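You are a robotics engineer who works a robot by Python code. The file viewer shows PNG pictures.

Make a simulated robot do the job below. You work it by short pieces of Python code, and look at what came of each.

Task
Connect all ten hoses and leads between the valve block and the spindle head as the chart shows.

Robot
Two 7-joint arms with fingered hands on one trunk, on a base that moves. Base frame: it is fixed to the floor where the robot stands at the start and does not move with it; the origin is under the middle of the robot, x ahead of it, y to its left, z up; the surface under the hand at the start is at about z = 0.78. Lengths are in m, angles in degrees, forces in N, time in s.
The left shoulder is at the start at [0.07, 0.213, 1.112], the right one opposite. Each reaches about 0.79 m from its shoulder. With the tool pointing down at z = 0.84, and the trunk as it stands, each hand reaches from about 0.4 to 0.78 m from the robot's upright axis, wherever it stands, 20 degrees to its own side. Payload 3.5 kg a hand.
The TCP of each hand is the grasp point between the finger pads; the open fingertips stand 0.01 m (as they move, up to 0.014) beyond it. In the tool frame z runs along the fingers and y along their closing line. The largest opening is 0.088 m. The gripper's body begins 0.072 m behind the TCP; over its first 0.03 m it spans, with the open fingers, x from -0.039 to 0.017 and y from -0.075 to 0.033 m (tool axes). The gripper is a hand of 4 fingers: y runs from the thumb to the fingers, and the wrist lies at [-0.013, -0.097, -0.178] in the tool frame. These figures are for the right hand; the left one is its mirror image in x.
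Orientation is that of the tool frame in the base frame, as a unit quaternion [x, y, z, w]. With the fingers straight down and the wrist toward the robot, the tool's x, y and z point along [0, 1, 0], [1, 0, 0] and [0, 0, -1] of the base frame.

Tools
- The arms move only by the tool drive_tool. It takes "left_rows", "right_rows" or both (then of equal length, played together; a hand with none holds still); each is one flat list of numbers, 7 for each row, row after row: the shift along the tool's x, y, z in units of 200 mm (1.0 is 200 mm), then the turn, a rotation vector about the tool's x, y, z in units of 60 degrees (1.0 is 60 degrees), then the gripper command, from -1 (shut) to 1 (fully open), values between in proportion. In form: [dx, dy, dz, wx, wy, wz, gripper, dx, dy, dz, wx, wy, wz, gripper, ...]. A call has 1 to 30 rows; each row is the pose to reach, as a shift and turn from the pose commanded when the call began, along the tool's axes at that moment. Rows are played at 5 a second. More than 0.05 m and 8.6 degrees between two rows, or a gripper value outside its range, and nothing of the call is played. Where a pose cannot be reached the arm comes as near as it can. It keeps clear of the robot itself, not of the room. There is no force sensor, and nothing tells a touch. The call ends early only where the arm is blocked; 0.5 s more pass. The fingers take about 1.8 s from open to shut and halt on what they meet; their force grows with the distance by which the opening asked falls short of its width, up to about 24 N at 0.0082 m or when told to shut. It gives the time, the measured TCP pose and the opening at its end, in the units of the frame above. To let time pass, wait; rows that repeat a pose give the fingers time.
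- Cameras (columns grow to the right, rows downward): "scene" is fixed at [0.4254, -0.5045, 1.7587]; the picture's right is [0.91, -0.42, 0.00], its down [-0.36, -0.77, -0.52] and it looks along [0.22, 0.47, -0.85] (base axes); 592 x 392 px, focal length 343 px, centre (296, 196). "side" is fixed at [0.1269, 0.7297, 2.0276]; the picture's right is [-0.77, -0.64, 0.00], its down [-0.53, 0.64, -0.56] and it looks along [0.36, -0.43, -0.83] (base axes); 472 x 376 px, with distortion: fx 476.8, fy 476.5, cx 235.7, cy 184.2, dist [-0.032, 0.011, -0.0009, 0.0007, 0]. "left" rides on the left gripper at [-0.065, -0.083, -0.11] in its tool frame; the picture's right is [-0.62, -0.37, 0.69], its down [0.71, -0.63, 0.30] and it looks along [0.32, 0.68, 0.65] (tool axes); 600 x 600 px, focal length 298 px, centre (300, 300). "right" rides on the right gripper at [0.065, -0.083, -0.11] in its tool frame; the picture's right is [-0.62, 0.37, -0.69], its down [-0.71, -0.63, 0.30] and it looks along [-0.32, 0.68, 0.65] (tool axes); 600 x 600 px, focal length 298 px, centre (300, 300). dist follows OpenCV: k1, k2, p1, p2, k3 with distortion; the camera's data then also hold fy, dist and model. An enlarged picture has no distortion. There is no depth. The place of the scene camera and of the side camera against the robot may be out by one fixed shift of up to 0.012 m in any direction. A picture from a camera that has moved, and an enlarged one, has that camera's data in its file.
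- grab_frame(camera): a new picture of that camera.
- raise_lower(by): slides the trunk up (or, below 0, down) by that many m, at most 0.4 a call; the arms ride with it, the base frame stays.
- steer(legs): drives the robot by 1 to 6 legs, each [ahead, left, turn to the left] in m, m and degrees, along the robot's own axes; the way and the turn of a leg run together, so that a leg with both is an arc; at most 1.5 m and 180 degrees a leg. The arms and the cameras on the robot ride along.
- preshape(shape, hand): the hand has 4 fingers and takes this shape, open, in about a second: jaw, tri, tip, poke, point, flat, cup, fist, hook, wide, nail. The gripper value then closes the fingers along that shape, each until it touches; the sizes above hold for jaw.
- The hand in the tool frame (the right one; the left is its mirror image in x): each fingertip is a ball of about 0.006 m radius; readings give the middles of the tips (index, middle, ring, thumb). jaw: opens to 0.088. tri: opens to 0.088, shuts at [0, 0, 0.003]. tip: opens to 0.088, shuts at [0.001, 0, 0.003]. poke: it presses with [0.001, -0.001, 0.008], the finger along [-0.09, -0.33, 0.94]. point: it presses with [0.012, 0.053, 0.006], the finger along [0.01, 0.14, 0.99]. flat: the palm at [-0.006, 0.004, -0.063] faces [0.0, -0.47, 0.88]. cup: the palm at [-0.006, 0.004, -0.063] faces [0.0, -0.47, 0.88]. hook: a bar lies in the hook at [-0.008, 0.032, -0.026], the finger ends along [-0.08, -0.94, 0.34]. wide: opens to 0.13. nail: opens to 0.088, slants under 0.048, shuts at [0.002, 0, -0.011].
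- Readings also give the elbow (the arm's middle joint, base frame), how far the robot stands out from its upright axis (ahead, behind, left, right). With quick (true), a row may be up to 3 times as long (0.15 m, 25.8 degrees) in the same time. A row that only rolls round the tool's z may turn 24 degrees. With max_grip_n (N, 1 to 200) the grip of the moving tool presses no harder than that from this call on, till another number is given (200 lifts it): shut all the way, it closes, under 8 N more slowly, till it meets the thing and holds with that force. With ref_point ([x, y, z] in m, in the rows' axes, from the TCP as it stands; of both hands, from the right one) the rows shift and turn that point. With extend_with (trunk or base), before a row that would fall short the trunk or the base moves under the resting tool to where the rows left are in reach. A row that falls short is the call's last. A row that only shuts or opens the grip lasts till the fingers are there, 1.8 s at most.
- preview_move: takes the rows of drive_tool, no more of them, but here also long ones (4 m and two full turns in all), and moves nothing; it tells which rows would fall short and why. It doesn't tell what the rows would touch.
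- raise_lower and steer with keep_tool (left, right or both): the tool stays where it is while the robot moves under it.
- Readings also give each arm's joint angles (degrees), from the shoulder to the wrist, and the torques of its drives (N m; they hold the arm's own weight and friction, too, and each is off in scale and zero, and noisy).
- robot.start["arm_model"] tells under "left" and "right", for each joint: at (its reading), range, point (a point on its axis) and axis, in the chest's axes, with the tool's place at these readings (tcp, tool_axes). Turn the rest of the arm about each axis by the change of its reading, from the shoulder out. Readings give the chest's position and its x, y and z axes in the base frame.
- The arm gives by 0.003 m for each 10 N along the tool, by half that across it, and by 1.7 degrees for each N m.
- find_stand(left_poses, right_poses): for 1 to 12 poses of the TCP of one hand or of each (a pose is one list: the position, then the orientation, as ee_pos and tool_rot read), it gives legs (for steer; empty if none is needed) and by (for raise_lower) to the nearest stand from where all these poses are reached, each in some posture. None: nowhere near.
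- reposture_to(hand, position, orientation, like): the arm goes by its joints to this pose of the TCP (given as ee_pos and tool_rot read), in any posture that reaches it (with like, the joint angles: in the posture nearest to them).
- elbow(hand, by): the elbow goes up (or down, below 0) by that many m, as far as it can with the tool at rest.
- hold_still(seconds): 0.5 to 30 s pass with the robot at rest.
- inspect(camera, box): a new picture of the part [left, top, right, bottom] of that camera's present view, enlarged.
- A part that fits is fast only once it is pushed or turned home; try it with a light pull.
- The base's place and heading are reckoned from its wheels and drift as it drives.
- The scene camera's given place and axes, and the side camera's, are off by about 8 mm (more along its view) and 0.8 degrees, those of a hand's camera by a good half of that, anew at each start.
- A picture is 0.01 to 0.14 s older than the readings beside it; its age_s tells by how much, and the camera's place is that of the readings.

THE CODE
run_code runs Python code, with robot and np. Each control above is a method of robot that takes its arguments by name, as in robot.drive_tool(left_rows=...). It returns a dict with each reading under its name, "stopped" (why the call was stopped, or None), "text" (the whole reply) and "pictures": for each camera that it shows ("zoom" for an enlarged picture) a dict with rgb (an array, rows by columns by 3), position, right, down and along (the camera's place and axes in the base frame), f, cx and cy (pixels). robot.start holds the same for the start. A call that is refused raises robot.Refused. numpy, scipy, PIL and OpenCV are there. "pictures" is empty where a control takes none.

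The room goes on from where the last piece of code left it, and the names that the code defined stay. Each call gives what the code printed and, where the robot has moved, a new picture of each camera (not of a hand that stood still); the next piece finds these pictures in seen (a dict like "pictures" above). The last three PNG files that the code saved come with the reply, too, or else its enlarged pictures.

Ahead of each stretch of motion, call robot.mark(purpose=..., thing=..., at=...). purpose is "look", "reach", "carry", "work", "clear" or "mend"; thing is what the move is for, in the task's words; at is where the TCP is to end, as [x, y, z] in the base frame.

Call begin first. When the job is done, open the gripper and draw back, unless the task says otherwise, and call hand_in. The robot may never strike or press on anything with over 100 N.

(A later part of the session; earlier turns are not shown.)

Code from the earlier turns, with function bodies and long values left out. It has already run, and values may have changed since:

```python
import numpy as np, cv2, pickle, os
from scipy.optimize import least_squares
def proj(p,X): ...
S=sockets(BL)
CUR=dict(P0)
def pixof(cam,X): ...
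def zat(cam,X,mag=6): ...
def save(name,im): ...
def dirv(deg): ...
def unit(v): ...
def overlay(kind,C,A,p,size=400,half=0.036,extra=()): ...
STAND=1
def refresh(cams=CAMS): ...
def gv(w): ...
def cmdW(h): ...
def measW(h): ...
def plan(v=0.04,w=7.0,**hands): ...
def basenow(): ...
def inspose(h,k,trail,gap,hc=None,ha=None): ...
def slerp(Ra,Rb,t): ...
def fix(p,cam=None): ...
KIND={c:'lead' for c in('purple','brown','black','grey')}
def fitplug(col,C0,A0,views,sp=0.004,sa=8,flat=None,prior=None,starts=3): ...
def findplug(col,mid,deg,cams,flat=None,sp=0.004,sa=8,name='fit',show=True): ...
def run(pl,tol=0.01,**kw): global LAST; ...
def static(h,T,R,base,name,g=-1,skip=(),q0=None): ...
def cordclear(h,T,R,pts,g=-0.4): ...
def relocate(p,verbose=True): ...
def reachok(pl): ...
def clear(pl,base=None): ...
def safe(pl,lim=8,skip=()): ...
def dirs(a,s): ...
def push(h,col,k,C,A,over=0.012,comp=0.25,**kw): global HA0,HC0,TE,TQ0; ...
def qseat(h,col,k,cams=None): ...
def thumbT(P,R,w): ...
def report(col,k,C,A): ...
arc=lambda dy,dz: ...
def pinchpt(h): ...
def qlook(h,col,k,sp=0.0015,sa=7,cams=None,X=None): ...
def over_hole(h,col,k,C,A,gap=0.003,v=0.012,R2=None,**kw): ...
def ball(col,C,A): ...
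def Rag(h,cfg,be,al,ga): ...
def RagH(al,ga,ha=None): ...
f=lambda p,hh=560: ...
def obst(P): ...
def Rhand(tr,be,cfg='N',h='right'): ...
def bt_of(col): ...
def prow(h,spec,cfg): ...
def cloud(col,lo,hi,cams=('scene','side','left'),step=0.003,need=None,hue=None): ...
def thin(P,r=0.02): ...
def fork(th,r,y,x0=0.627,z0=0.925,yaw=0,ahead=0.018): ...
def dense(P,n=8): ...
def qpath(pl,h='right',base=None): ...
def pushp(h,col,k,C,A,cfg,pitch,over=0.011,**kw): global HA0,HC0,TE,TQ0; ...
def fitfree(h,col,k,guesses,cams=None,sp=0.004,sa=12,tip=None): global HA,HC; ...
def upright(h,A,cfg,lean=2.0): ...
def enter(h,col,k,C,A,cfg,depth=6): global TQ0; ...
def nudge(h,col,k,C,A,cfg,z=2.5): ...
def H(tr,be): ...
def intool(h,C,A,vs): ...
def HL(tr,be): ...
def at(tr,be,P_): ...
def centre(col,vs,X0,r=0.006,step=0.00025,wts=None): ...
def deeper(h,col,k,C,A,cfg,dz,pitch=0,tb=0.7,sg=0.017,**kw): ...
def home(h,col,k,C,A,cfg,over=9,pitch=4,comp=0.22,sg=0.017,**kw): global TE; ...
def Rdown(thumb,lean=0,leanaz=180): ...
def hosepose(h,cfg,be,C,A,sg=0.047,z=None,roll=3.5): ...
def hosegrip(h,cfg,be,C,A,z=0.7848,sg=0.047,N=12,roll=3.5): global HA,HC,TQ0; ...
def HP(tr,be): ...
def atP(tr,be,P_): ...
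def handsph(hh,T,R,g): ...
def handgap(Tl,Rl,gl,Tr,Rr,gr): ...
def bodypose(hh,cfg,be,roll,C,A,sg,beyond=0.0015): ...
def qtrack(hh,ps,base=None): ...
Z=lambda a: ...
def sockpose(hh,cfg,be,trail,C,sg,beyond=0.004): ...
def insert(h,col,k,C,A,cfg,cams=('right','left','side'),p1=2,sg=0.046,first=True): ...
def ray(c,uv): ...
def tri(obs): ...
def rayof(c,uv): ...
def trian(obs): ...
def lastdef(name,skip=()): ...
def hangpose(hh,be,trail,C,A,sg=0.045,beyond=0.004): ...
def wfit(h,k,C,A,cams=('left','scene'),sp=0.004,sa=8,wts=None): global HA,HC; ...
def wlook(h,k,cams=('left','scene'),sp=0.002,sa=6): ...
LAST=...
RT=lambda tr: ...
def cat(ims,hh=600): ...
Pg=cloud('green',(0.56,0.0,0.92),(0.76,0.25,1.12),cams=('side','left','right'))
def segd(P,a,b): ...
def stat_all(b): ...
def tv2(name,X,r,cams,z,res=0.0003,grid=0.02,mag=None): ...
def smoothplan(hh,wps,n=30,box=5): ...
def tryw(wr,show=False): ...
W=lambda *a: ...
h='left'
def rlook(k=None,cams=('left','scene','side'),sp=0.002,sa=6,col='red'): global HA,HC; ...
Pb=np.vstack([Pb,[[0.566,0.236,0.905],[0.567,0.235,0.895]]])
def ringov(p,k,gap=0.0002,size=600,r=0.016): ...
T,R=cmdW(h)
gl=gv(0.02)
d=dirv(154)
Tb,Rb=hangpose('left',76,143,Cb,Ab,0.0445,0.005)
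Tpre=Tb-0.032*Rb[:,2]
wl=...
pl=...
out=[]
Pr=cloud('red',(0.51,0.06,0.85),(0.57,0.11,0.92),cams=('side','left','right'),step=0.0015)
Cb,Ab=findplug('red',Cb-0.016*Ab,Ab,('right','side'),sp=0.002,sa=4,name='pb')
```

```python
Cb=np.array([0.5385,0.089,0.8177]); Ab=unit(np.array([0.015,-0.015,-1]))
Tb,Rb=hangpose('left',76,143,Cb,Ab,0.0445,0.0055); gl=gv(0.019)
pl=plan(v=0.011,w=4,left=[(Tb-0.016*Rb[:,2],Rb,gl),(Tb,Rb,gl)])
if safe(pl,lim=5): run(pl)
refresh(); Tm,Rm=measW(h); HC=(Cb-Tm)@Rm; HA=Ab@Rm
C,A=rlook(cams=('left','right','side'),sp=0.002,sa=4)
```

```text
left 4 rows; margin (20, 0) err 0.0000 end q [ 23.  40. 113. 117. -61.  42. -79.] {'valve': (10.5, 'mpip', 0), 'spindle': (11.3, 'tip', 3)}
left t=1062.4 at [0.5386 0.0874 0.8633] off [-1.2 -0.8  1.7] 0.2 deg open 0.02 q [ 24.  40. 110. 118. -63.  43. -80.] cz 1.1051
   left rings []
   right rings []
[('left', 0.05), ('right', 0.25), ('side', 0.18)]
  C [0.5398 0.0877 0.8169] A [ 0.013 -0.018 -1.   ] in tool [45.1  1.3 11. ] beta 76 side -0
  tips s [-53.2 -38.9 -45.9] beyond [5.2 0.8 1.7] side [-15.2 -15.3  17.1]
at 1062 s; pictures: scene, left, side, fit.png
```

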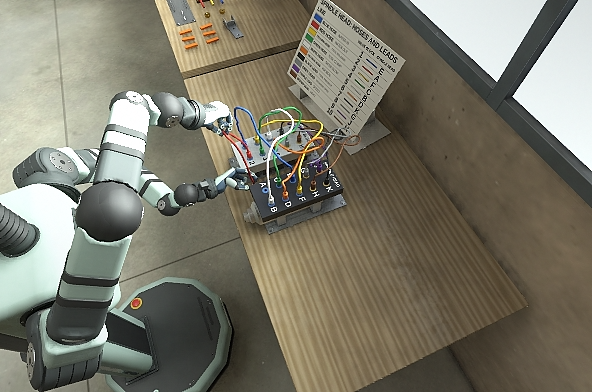

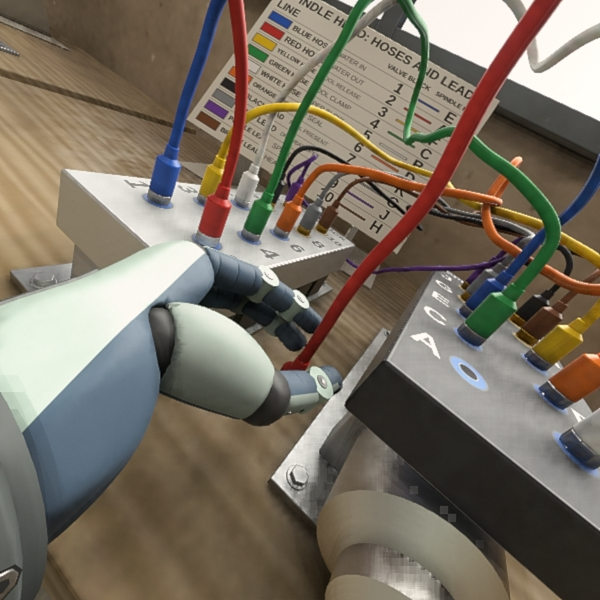

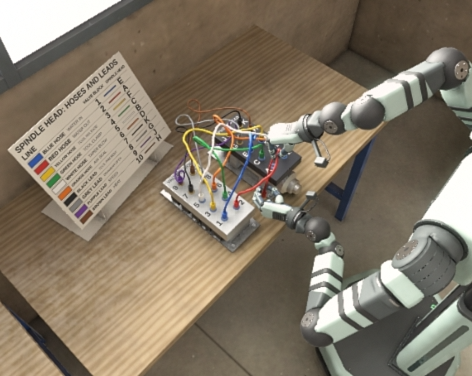

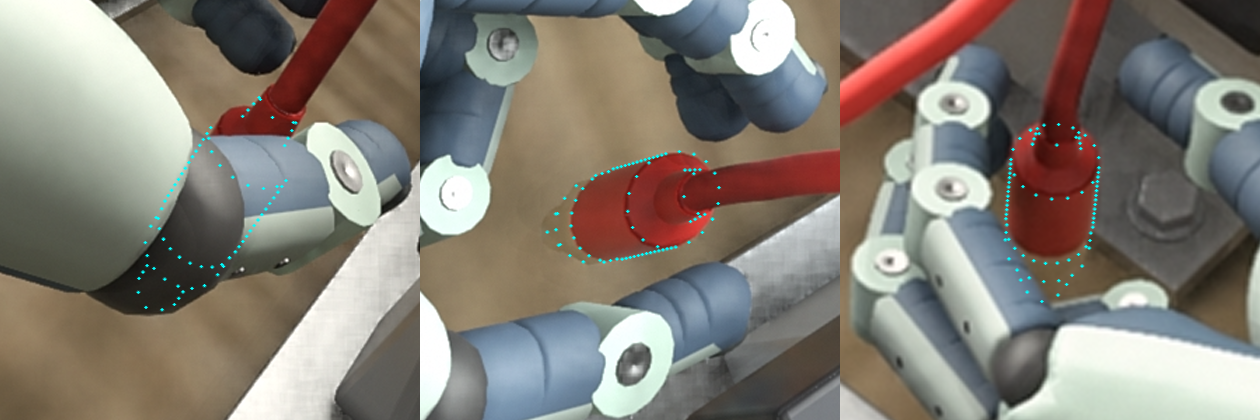

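```python
T,R=cmdW(h); T=T+0.0032*dirv(143+180)-[0,0,0.0008]
run({h:[(T,R,gv(0.017)),(T,R,gv(0.012)),(T,R,-1),(T,R,-1),(T,R,-1)]},max_grip_n=10)
refresh(); Tm,Rm=measW(h); HC=(C-Tm)@Rm; HA=A@Rm
C,A=rlook(cams=('left','right','side'),sp=0.0025,sa=7)
```

```text
left t=1064.9 at [0.5414 0.0865 0.8626] off [-1.   0.2  1.8] 0.2 deg open 0.0 q [ 24.  40. 110. 117. -62.  43. -79.] cz 1.1051
   left rings []
   right rings []
[('left', 0.12), ('right', 0.06), ('side', 0.1)]
  C [0.538  0.0856 0.8194] A [ 0.044 -0.029 -0.999] in tool [42.6 -2.5  7.5] beta 74 side 1
  tips s [-48.9 -34.4 -42.9] beyond [10.4  6.1  7.5] side [-6.7 -7.   5. ]
at 1065 s; pictures: scene, left, side, fit.png
```

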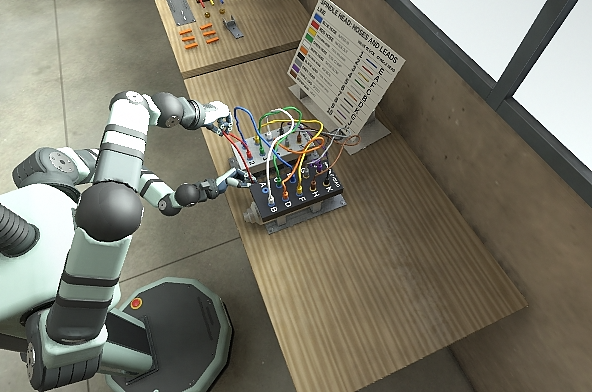

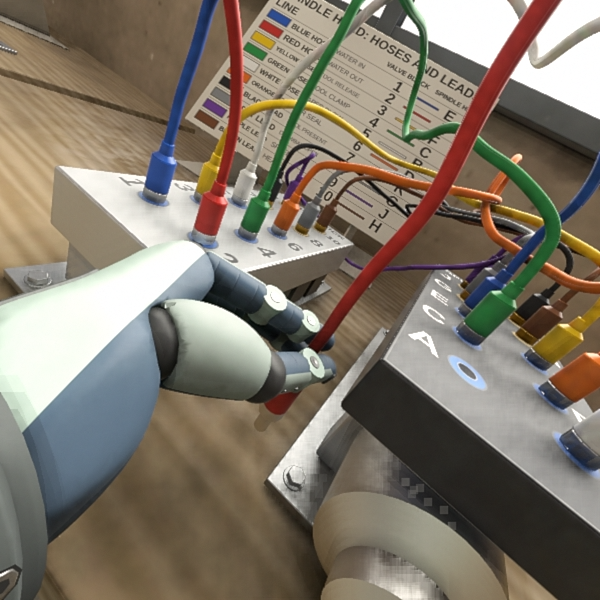

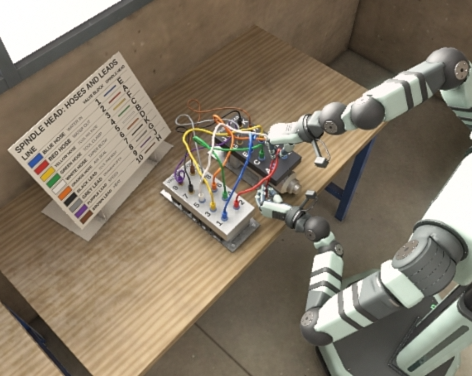

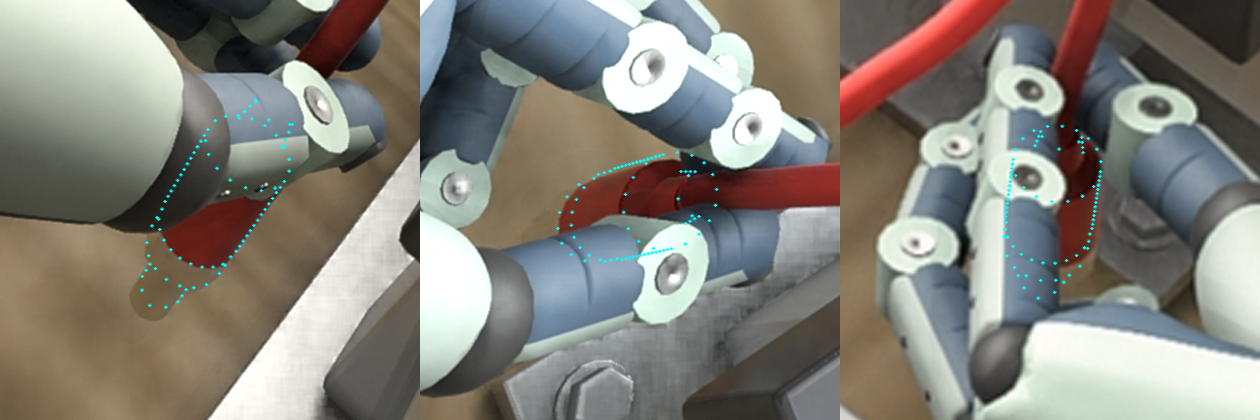

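```python
Tm,Rm=measW(h); HA=unit(np.array([np.sin(np.radians(78)),0,np.cos(np.radians(78))])); HC=np.array([0.0432,-0.0025,0.0065])
Pw=cloud('white',(0.54,-0.05,0.93),(0.66,0.08,1.12),cams=('side','scene','right'),hue=(0,90,0,225)) if False else None
for tr in (115,122,130,138):
    for gap in (0.028,0.0):
        T_,R_=inspose(h,'A',tr,gap); static(h,T_,R_,basenow(),'tr%d gap%.0f'%(tr,gap*1000),q0=np.array(LAST['left_joint angles'])); print('      ',cordclear(h,T_,R_,np.vstack([Pb,Pg]),-1))
TA,RA=inspose(h,'A',125,0.027); T,R=cmdW(h); Tr,Rr=cmdW('right')
wl=[(np.array([0.539,0.088,0.915]),slerp(R,RA,0.6),-1),(np.array([0.541,0.078,0.962]),RA,-1),(TA+[-0.009,0.022,0.004],RA,-1),(TA,RA,-1,0.012)]
wr=[(np.array([0.505,0.108,1.11]),Rr,-1,0.005),(np.array([0.510,0.098,1.112]),Rr,-1,0.002)]
pl=plan(v=0.016,w=4,left=wl,right=wr); print(safe(pl,lim=4))
for (T_,R_,g_),(Tq,Rq,gq) in zip(pl['left'],pl['right']):
    Cc=T_+R_@HC; Aa=R_@HA; bl=ball('red',Cc,Aa); print(np.round(T_,3),np.round(bl,3),round(float(obst(np.array([bl,Cc]))['spindle'].min())*1000),'chord %.3f'%np.linalg.norm(T_-Tq),cordclear(h,T_,R_,np.vstack([Pb,Pg]),-1),cordclear('right',Tq,Rq,Pb,-1),handgap(T_,R_,-1,Tq,Rq,-1))
```

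```text
tr115 gap28            [ 57  55 104 120  -6  35 -28] e 0.000 m 24 {}
       {}
tr115 gap0             [ 53  54 103 117 -12  32 -33] e 0.000 m 27 {'spindle': (22, 'rdip'), 'pC': (21, 'itip')}
       {}
tr122 gap28            [ 55  52 104 122 -14  45 -34] e 0.000 m 22 {}
       {}
tr122 gap0             [ 50  51 103 119 -20  42 -39] e 0.000 m 25 {'spindle': (22, 'rdip'), 'pC': (21, 'itip')}
       {}
tr130 gap28            [ 50  46 104 123 -30  56 -50] e 0.000 m 21 {}
       {}
tr130 gap0             [ 46  45 103 120 -36  52 -54] e 0.000 m 24 {'spindle': (22, 'rdip'), 'pC': (22, 'itip')}
       {}
tr138 gap28            [ 41  33 110 122 -60  60 -85] e 0.000 m 22 {}
       {}
tr138 gap0             [ 38  33 109 119 -58  55 -82] e 0.000 m 25 {'spindle': (22, 'rdip')}
       {}
left 12 rows; margin (16, 5) err 0.0000 end q [ 58.  52.  97. 123. -23.  51. -37.] {'valve': (19.0, 'rpip', 1), 'spindle': (14.8, 'tip', 0), 'pC': (33.4, 'itip', 11)}
right 12 rows; margin (9, 0) err 0.0000 end q [140. -11.  72.  74.  58. -13. -22.] {}
True
[0.542 0.087 0.866] [0.537 0.087 0.81 ] 28 chord 0.236 {} {} (135, 'cam', 'ttip')
[0.541 0.088 0.879] [0.536 0.088 0.824] 29 chord 0.226 {} {} (127, 'cam', 'ttip')
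[0.539 0.088 0.896] [0.535 0.088 0.84 ] 30 chord 0.213 {} {} (118, 'cam', 'ttip')
[0.539 0.088 0.912] [0.535 0.088 0.857] 30 chord 0.200 {} {} (110, 'cam', 'ttip')
[0.539 0.087 0.93 ] [0.535 0.088 0.874] 29 chord 0.184 {} {} (99, 'cam', 'ttip')
[0.54  0.084 0.949] [0.536 0.084 0.893] 26 chord 0.167 {} {} (87, 'cam', 'tip')
[0.541 0.078 0.961] [0.537 0.079 0.906] 23 chord 0.155 {} {} (79, 'cam', 'tip')
[0.545 0.066 0.967] [0.541 0.067 0.912] 18 chord 0.153 {} {} (73, 'cam', 'tip')
[0.551 0.049 0.971] [0.548 0.049 0.915] 19 chord 0.156 {} {} (68, 'cam', 'tip')
[0.556 0.036 0.97 ] [0.553 0.037 0.914] 18 chord 0.162 {} {} (67, 'cam', 'tip')
[0.56  0.028 0.968] [0.556 0.028 0.912] 16 chord 0.168 {} {} (69, 'cam', 'tip')
[0.561 0.025 0.967] [0.558 0.026 0.911] 15 chord 0.171 {} {} (69, 'cam', 'tip')
at 1065 s; pictures: scene, side
```

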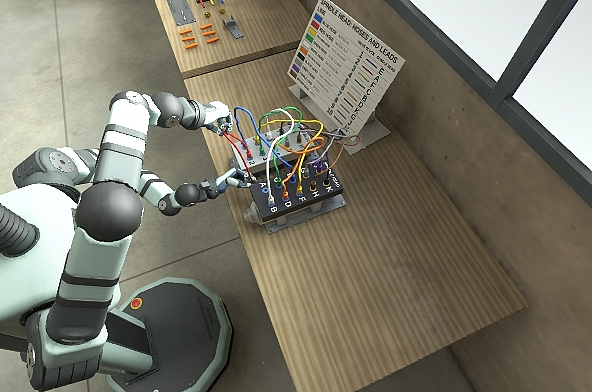

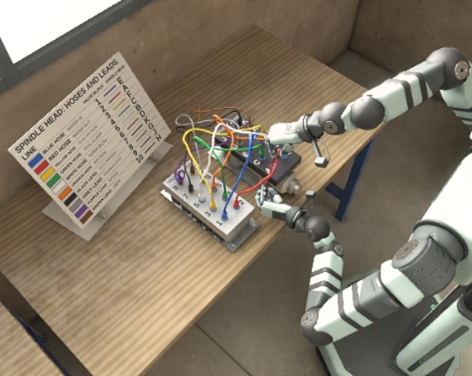

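```python
robot.mark(purpose='carry',thing='red hose plug to socket A',at=[float(x) for x in TA]); run(pl)
refresh(); C,A=rlook('A',cams=('left','scene','right'),sp=0.003,sa=9)
```

```text
left t=1067.8 at [0.5587 0.0244 0.9674] off [-2.4 -0.5  0.7] 0.5 deg open 0.0 q [ 44.  49. 115. 125. -16.  50. -43.] cz 1.1053
right t=1067.8 at [0.5097 0.0987 1.1117] off [-0.3  0.7 -0.3] 0.2 deg open 0.0 q [140. -11.  73.  74.  59. -13. -22.] cz 1.1053
   left rings ['A'][-0.15  0.69 -0.28 -0.11 -0.03 -0.  ]
   right rings []
[('left', 0.05), ('scene', 0.13), ('right', 0.08)]
  ball [-2.  -7.5] bottom 8.2 lean 7.4
  gap 24.2
  C [0.5565 0.0194 0.9203] A [-0.071 -0.108 -0.992] in tool [45.6 -4.4 12.5] beta 75 side -7
  tips s [-55.2 -39.7 -47.5] beyond [ 5.  -0.8  1.4] side [-2.3 -1.   3.3]
at 1068 s; pictures: scene, right, left, side, fit.png
```

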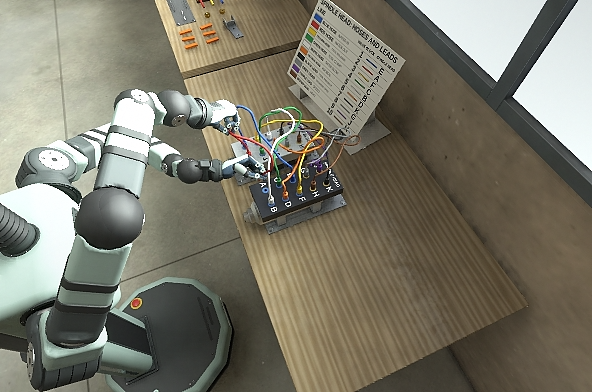

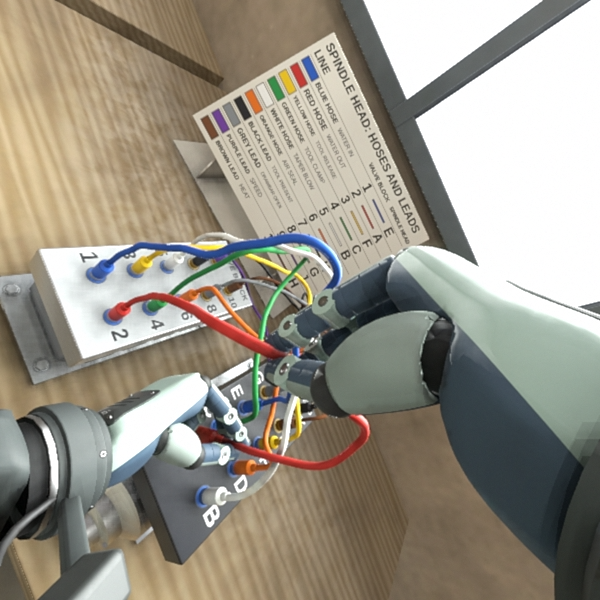

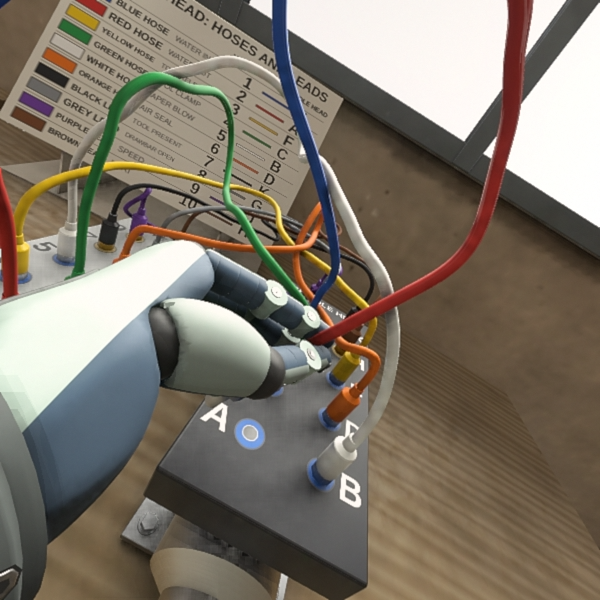

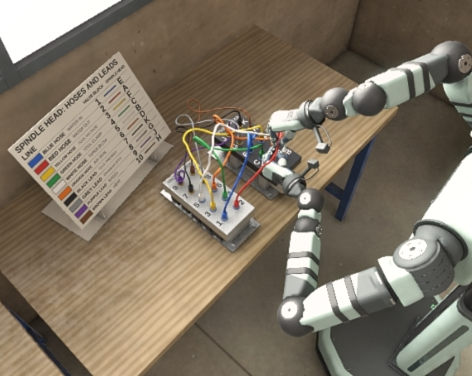

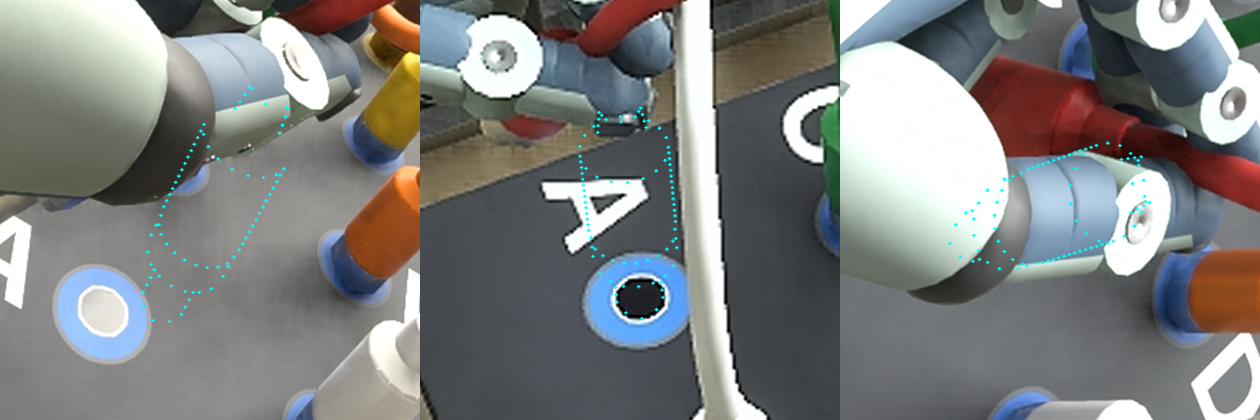

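```python
Tm,Rm=measW(h)
best=[]
for be in (110,125,140):
    HA=np.array([np.sin(np.radians(be)),0,np.cos(np.radians(be))]); HC=np.array([0,-0.002,-0.002])+0.043*HA
    C,A=rlook('A',cams=('left','scene','right','side'),sp=0.003,sa=9)
save('a',cat([zat(c,Tm,m)['rgb'] for c,m in (('left',2.5),('right',3),('scene',6),('side',6))],450))
Pr=cloud('red',(0.46,-0.06,0.93),(0.62,0.22,1.15),cams=('side','scene','right')); print(np.round(sorted(thin(Pr,0.02).tolist(),key=lambda p:p[1]),3).tolist())
print(np.round(np.array(LAST['left_fingertips'])*1000,1).tolist())
```

```text
left rings ['A'][-0.16  0.69 -0.28 -0.11 -0.03 -0.  ]
   right rings []
[('left', 0.05), ('scene', 0.1), ('right', 0.16), ('side', 0.16)]
  ball [-14.6  32.4] bottom 27.2 lean 50.0
  gap 39.0
  C [0.5476 0.0499 0.935 ] A [-0.381  0.664 -0.643] in tool [ 37.3   5.6 -20.1] beta 128 side 4
  tips s [-50.4 -37.  -44. ] beyond [-9.5 -1.1 -6.4] side [-2.8  1.9  4.4]
   left rings ['A'][-0.15  0.69 -0.27 -0.11 -0.03 -0.  ]
   right rings []
[('left', 0.06), ('scene', 0.09), ('right', 0.14), ('side', 0.17)]
  ball [-14.5  32.2] bottom 27.2 lean 49.4
  gap 39.0
  C [0.5476 0.0498 0.9351] A [-0.376  0.66  -0.651] in tool [ 37.2   5.6 -20. ] beta 127 side 4
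  tips s [-50.4 -36.8 -43.9] beyond [-9.  -0.8 -6. ] side [-2.8  1.8  4.4]
   left rings ['A'][-0.16  0.69 -0.28 -0.11 -0.03 -0.  ]
   right rings []
[('left', 0.05), ('scene', 0.08), ('right', 0.12), ('side', 0.19)]
  ball [-19.1  42.3] bottom 49.5 lean 68.6
  gap 57.9
  C [0.5435 0.0577 0.954 ] A [-0.42   0.831 -0.364] in tool [ 20.5   6.6 -32.6] beta 146 side 8
  tips s [-45.9 -36.1 -41.3] beyond [-3.6  7.8  0.4] side [-4.5  2.4  3.6]
[[0.565, 0.003, 1.018], [0.563, 0.008, 1.009], [0.517, 0.143, 1.05], [0.523, 0.153, 1.033], [0.528, 0.16, 1.014], [0.536, 0.167, 0.995], [0.544, 0.173, 0.976], [0.552, 0.177, 0.955], [0.558, 0.181, 0.938]]
[[-8.4, 4.3, 3.4], [7.7, 1.1, 1.7], [20.5, -2.8, -54.8], [-0.8, -2.2, 1.9]]
at 1068 s; pictures: fit.png
```

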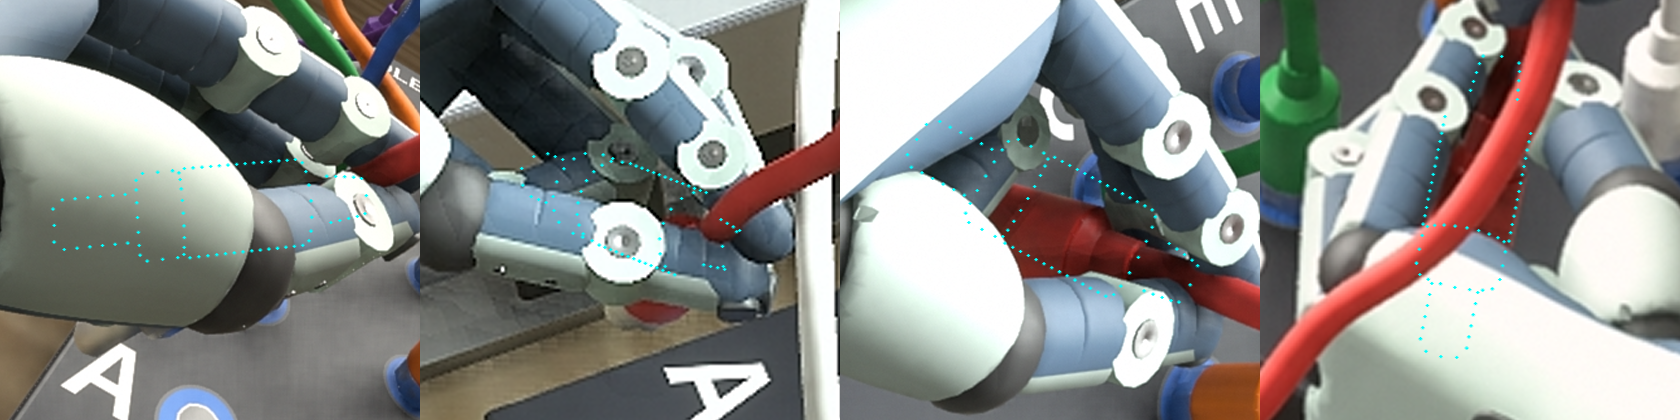

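```python
X=Tm+[-0.008,0.012,-0.02]
zs={c:fix(zat(c,X,m)) for c,m in (('left',2.5),('right',4),('scene',6),('side',6))}
def crop(p,X,r,size=700):
    uv=proj(p,X)[0]; w=r*p['f']/((X-p['position'])@p['along']); s=size/(2*w)
    M=np.array([[s,0,size/2-s*(uv[0]-0.5)],[0,s,size/2-s*(uv[1]-0.5)]]); im=cv2.warpAffine(p['rgb'],M,(size,size),flags=cv2.INTER_CUBIC)
    q=dict(p); q['rgb']=im; q['f']=p['f']*s; q['cx']=size/2+s*(p['cx']-uv[0]); q['cy']=size/2+s*(p['cy']-uv[1]); return q
cs={c:crop(p,X,0.055) for c,p in zs.items()}
save('v1',np.hstack([cs['left']['rgb'],cs['right']['rgb']])); save('v2',np.hstack([cs['scene']['rgb'],cs['side']['rgb']]))
```

```text
at 1068 s; pictures: v1.png, v2.png
```

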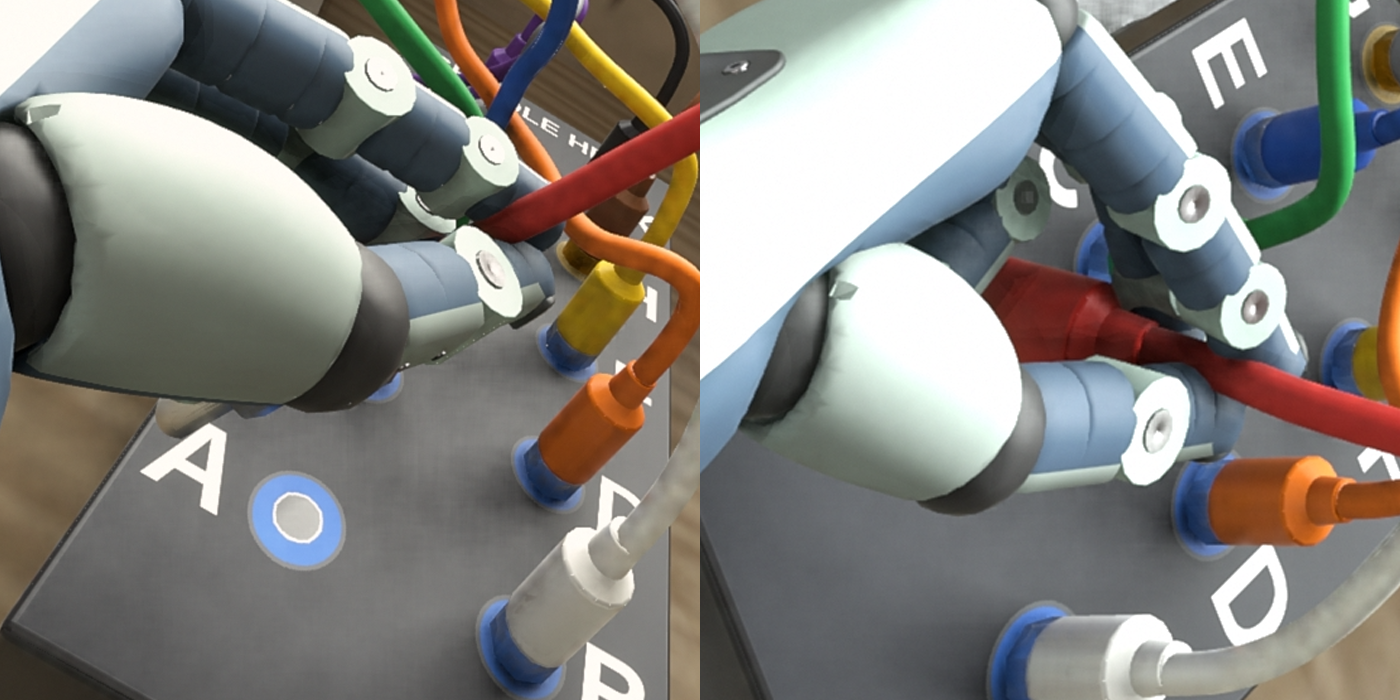

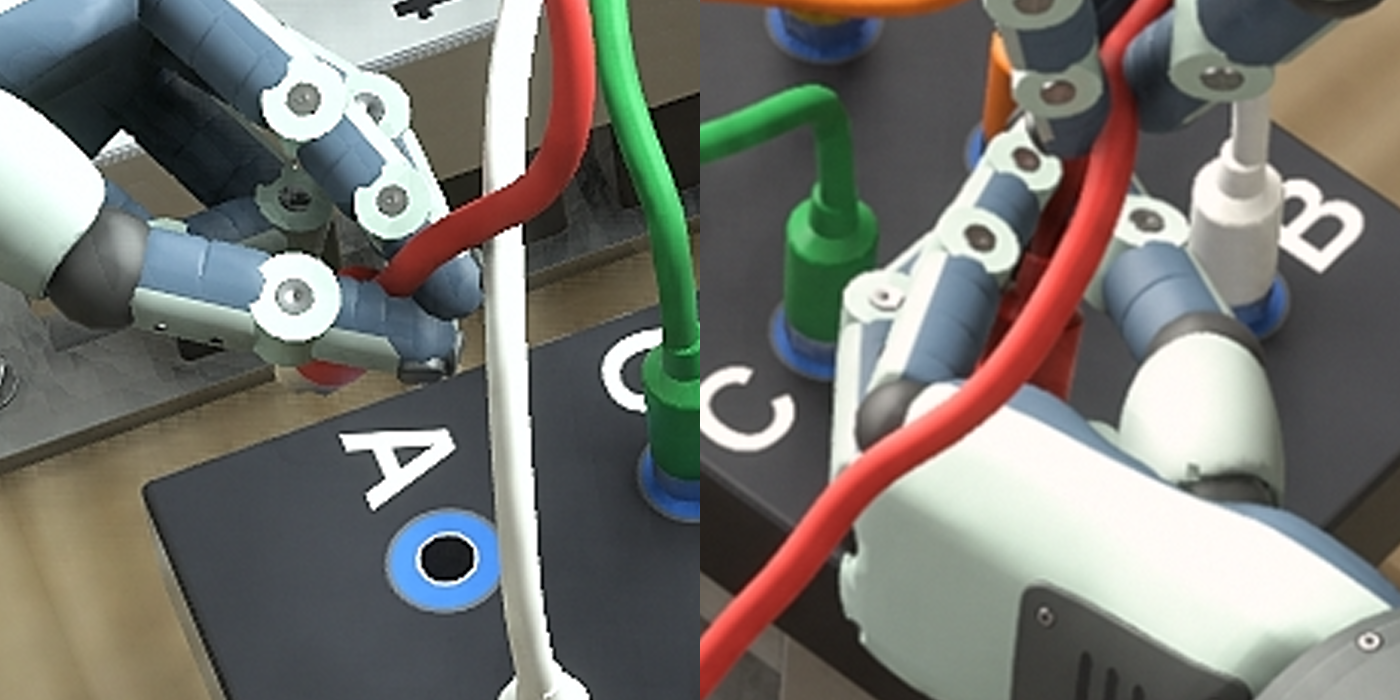

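```python
def manfit(obs,C0,A0):
    """obs: (picture, s along the plug from its shoulder, pixel)"""
    def mk(x): return C0+x[:3],unit(A0+x[3:])
    def res(x):
        C,A=mk(x); r=[(proj(p,C+s*A)[0]-uv)/p['f']*((C-p['position'])@p['along'])/0.0007 for p,s,uv in obs]; return np.r_[np.concatenate(r),x[:3]/0.01,x[3:]/0.5]
    o=least_squares(res,np.zeros(6)); C,A=mk(o.x); print('res',np.round(o.fun[:-6]*0.7,1)); return C,A
HA=np.array([np.sin(np.radians(113)),0,np.cos(np.radians(113))]); HC=np.array([0,-0.002,-0.002])+0.043*HA
C,A=manfit([(cs['left'],0.012,(180,413)),(cs['right'],-0.036,(452,342)),(cs['side'],-0.036,(350,262)),(cs['right'],-0.026,(375,318))],Tm+Rm@HC,Rm@HA)
HC=(C-Tm)@Rm; HA=A@Rm; report('red','A',C,A); print(HC*1000,np.degrees(np.arccos(HA[2])),np.degrees(np.arcsin(HA[1])))
save('fit',np.hstack([overlay(KIND['red'],C,A,p,420) for p in zs.values()]))
Tr,Rr=cmdW('right')
for T_,th in (([0.492,0.142,1.116],212),([0.488,0.152,1.114],215),([0.485,0.16,1.112],220)):
    pl=plan(v=0.012,w=3,right=[(np.array(T_),Rdown(th,8),-1)]); print(safe(pl),'chord1 %.3f chord2 %.3f'%(np.linalg.norm(T_-S['2']-[0,0,0.037]),np.linalg.norm(T_-Tm)),cordclear('right',np.array(T_),Rdown(th,8),Pb,-1),handgap(Tm,Rm,-1,np.array(T_),Rdown(th,8),-1))
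```

```text
res [-0.4  0.  -1.6 -0.8  0.  -0.1  1.8  1. ]
  ball [-13.3  29.5] bottom 24.1 lean 26.8
[ 37.5067   4.8599 -20.7733] 104.47845711570314 5.032283378972303
right 5 rows; margin (6, 4) err 0.0000 end q [141. -17.  73.  68.  55. -17. -26.] {}
True chord1 0.235 chord2 0.201 {} (85, 'cam', 'tip')
right 6 rows; margin (5, 5) err 0.0000 end q [140. -18.  73.  67.  54. -18. -28.] {}
True chord1 0.233 chord2 0.207 {} (88, 'cam', 'tip')
right 7 rows; margin (5, 6) err 0.0000 end q [139. -18.  73.  66.  52. -19. -32.] {}
True chord1 0.231 chord2 0.212 {} (91, 'cam', 'tmcp')
at 1068 s; pictures: scene, side, fit.png
```

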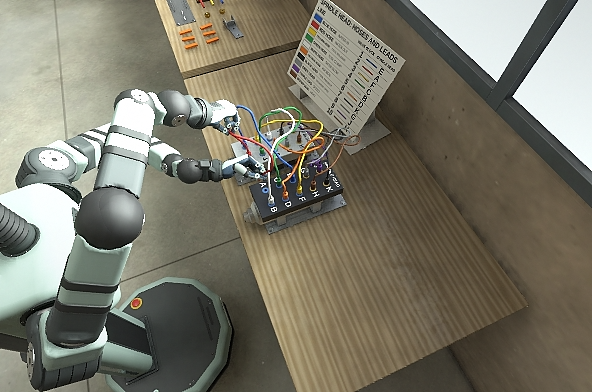

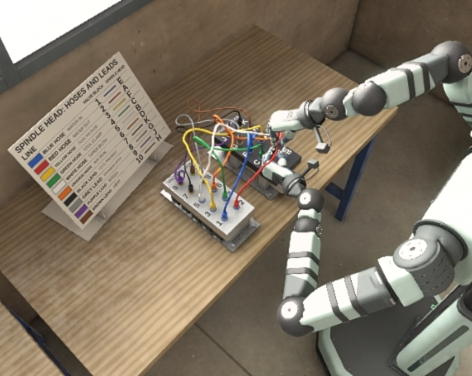

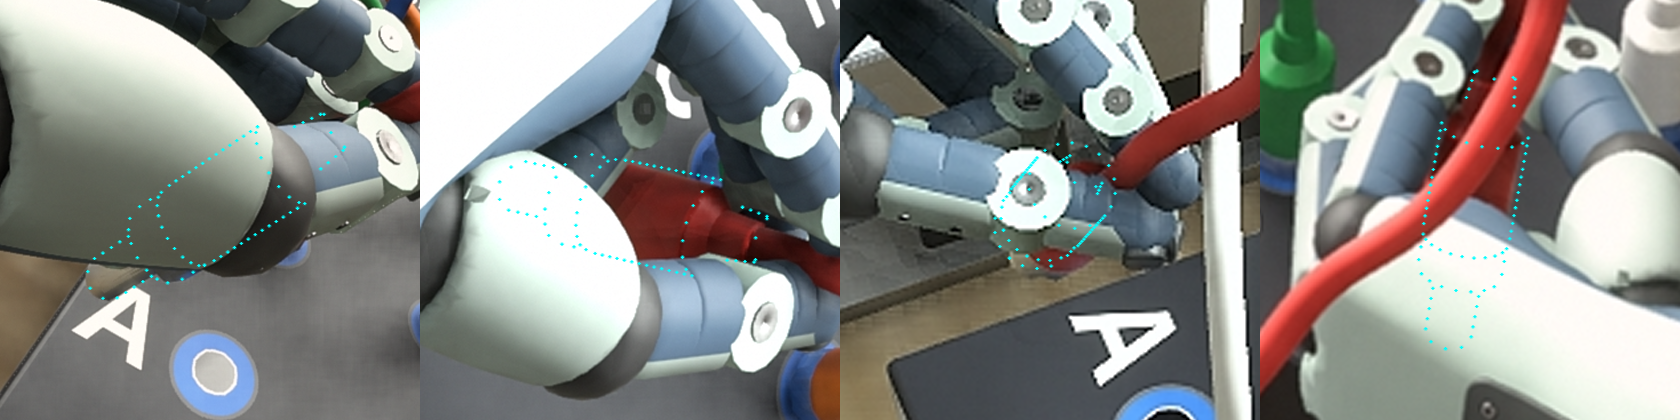

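```python
T_=np.array([0.488,0.152,1.114]); pl=plan(v=0.012,w=3,right=[(T_,Rdown(215,8),-1)])
robot.mark(purpose='mend',thing='take the slack out of the red hose',at=[float(x) for x in T_]); run(pl)
refresh(); X=Tm+[-0.004,0.006,-0.025]
zs={c:fix(zat(c,X,m)) for c,m in (('left',2.5),('right',4),('scene',6),('side',6))}; cs={c:crop(p,X,0.055) for c,p in zs.items()}
print(np.round(np.array(LAST['left_fingertips'])*1000,1).tolist(),np.round(np.array(LAST['right_fingertips'])*1000,1).tolist())
save('v1',np.vstack([np.hstack([cs['left']['rgb'],cs['right']['rgb']]),np.hstack([cs['scene']['rgb'],cs['side']['rgb']])]))
```

```text
right t=1070.2 at [0.4896 0.1524 1.1131] off [ 1.6  0.4 -0.9] 0.2 deg open 0.0 q [130. -17.  90.  60.  70.  -4. -41.] cz 1.1052
[[-8.4, 4.3, 3.4], [7.7, 1.1, 1.7], [20.5, -2.8, -54.8], [-0.8, -2.2, 1.9]] [[8.4, 1.9, 2.3], [-10.2, 0.4, 3.4], [-20.8, -4.3, -55.5], [-0.4, -7.4, 2.9]]
at 1070 s; pictures: scene, right, side, v1.png
```

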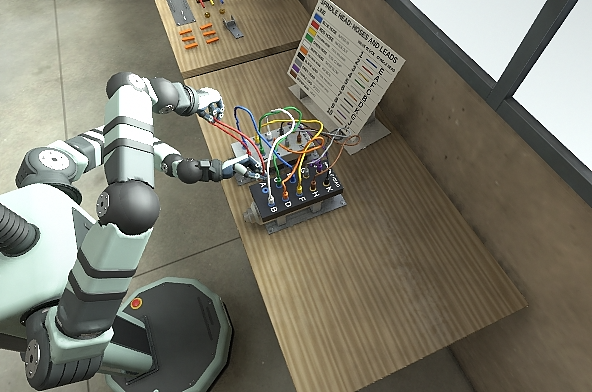

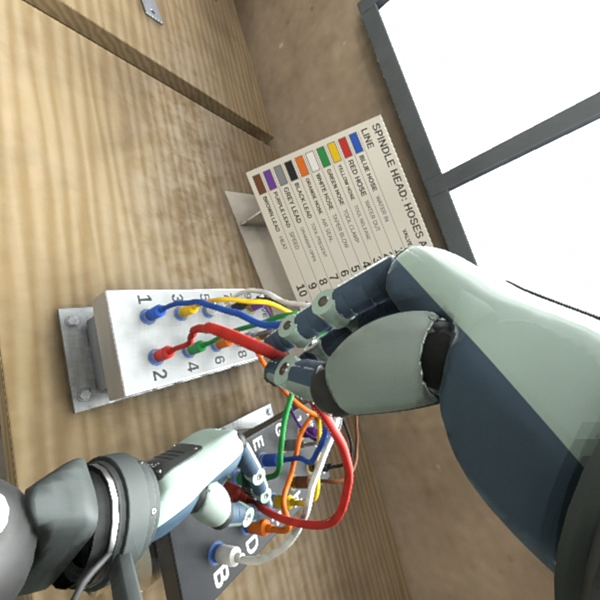

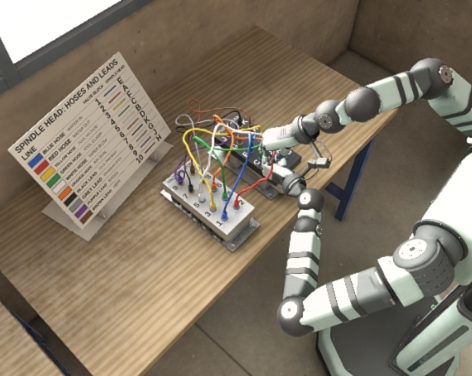

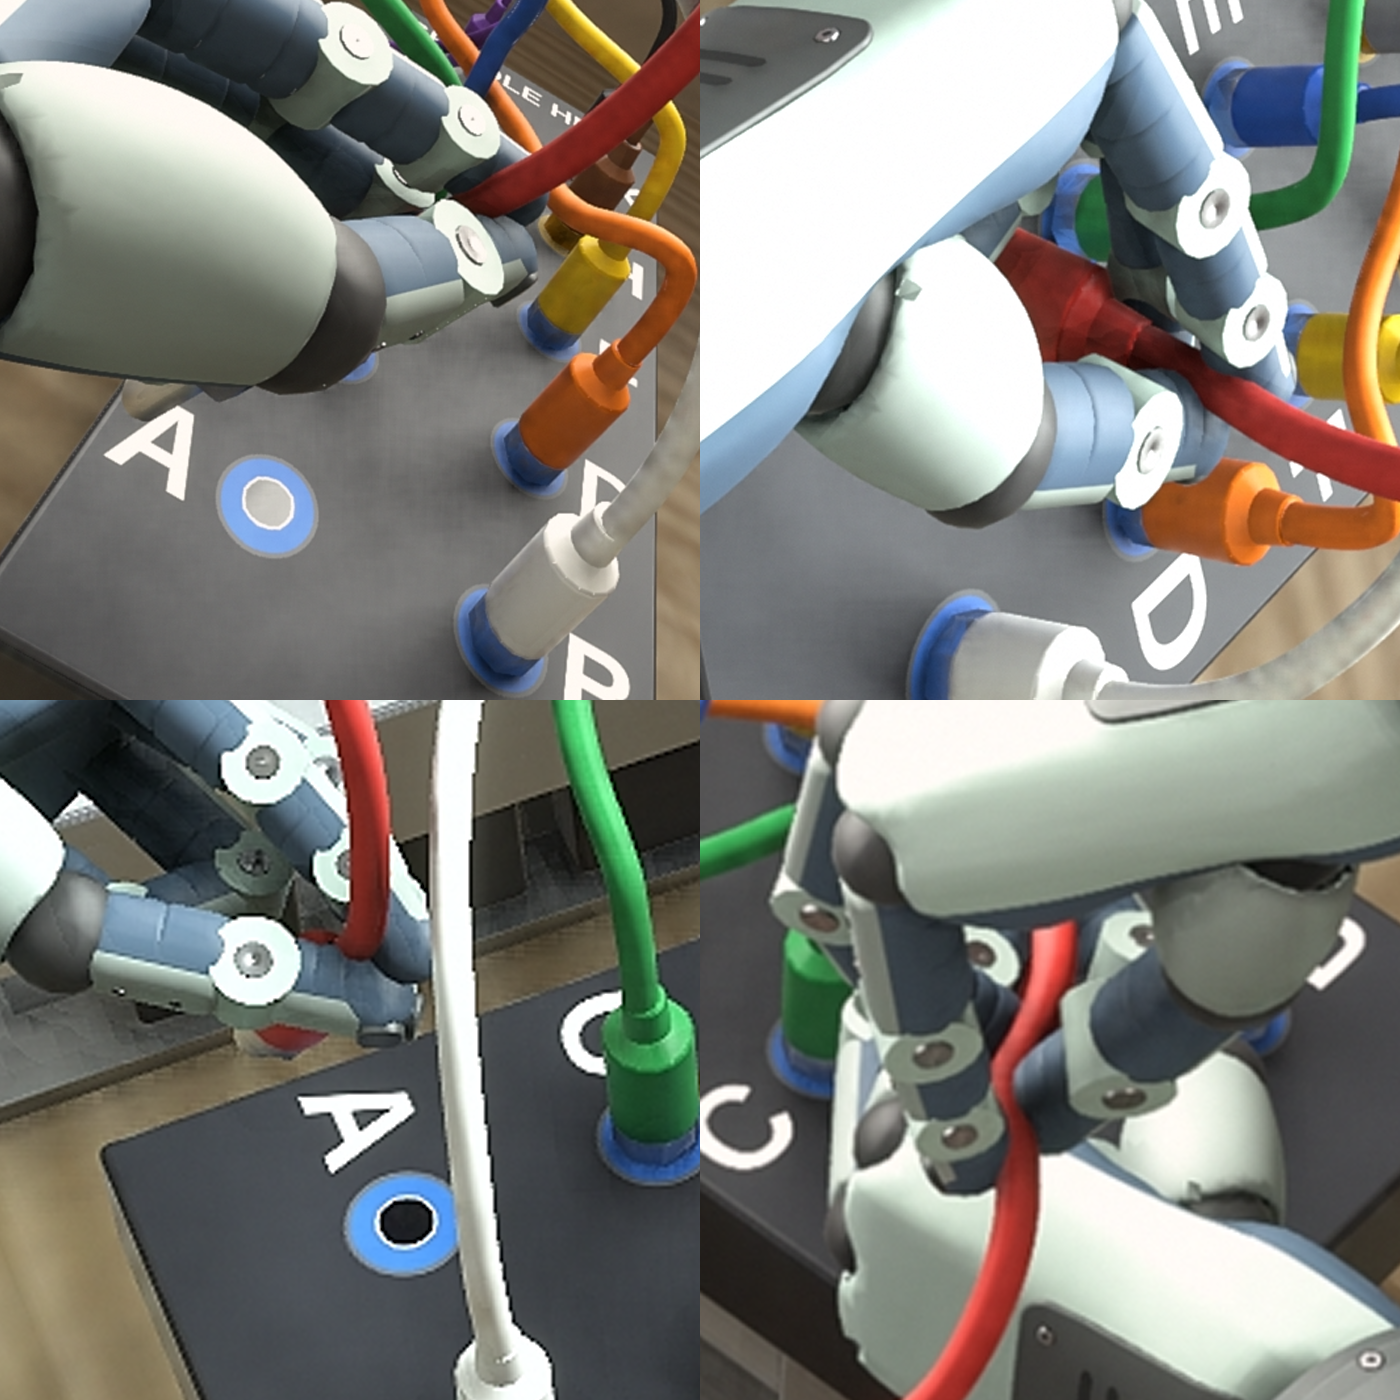

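```python
Tm,Rm=measW(h)
vs=[(relocate(zat(c,X,m)),1.0) for c,m in (('left',2.5),('right',4),('scene',6))]
for be in (104,110,116):
    HA_=unit(np.array([np.sin(np.radians(be)),0.08,np.cos(np.radians(be))])); HC_=np.array([-0.002,0.0015,-0.008])+0.041*HA_
    C,A,sc=fitplug('red',Tm+Rm@HC_,Rm@HA_,vs,0.0015,4,starts=6); hc=(C-Tm)@Rm; ha=A@Rm
    print(sc,np.round(hc*1000,1),'beta %.1f side %.1f'%(np.degrees(np.arccos(ha[2])),np.degrees(np.arcsin(ha[1]))),np.round((ball('red',C,A)-S['A'])*1000,1))
    save('f%d'%be,np.hstack([overlay(KIND['red'],C,A,p,500) for p,w in vs]))
```

```text
left rings ['A'][-0.1   0.74 -0.28 -0.11 -0.02 -0.01]
   right rings []
[0.09, 0.12, 0.06] [ 38.8   4.2 -20.4] beta 104.8 side 6.2 [-13.6  29.   26.8]
[0.1, 0.09, 0.07] [ 36.9   3.3 -21. ] beta 110.9 side 1.6 [-15.9  29.1  29.4]
[0.1, 0.09, 0.07] [ 36.3   2.9 -21.6] beta 110.6 side 1.2 [-16.5  29.   30. ]
at 1070 s; pictures: f104.png, f110.png, f116.png
```

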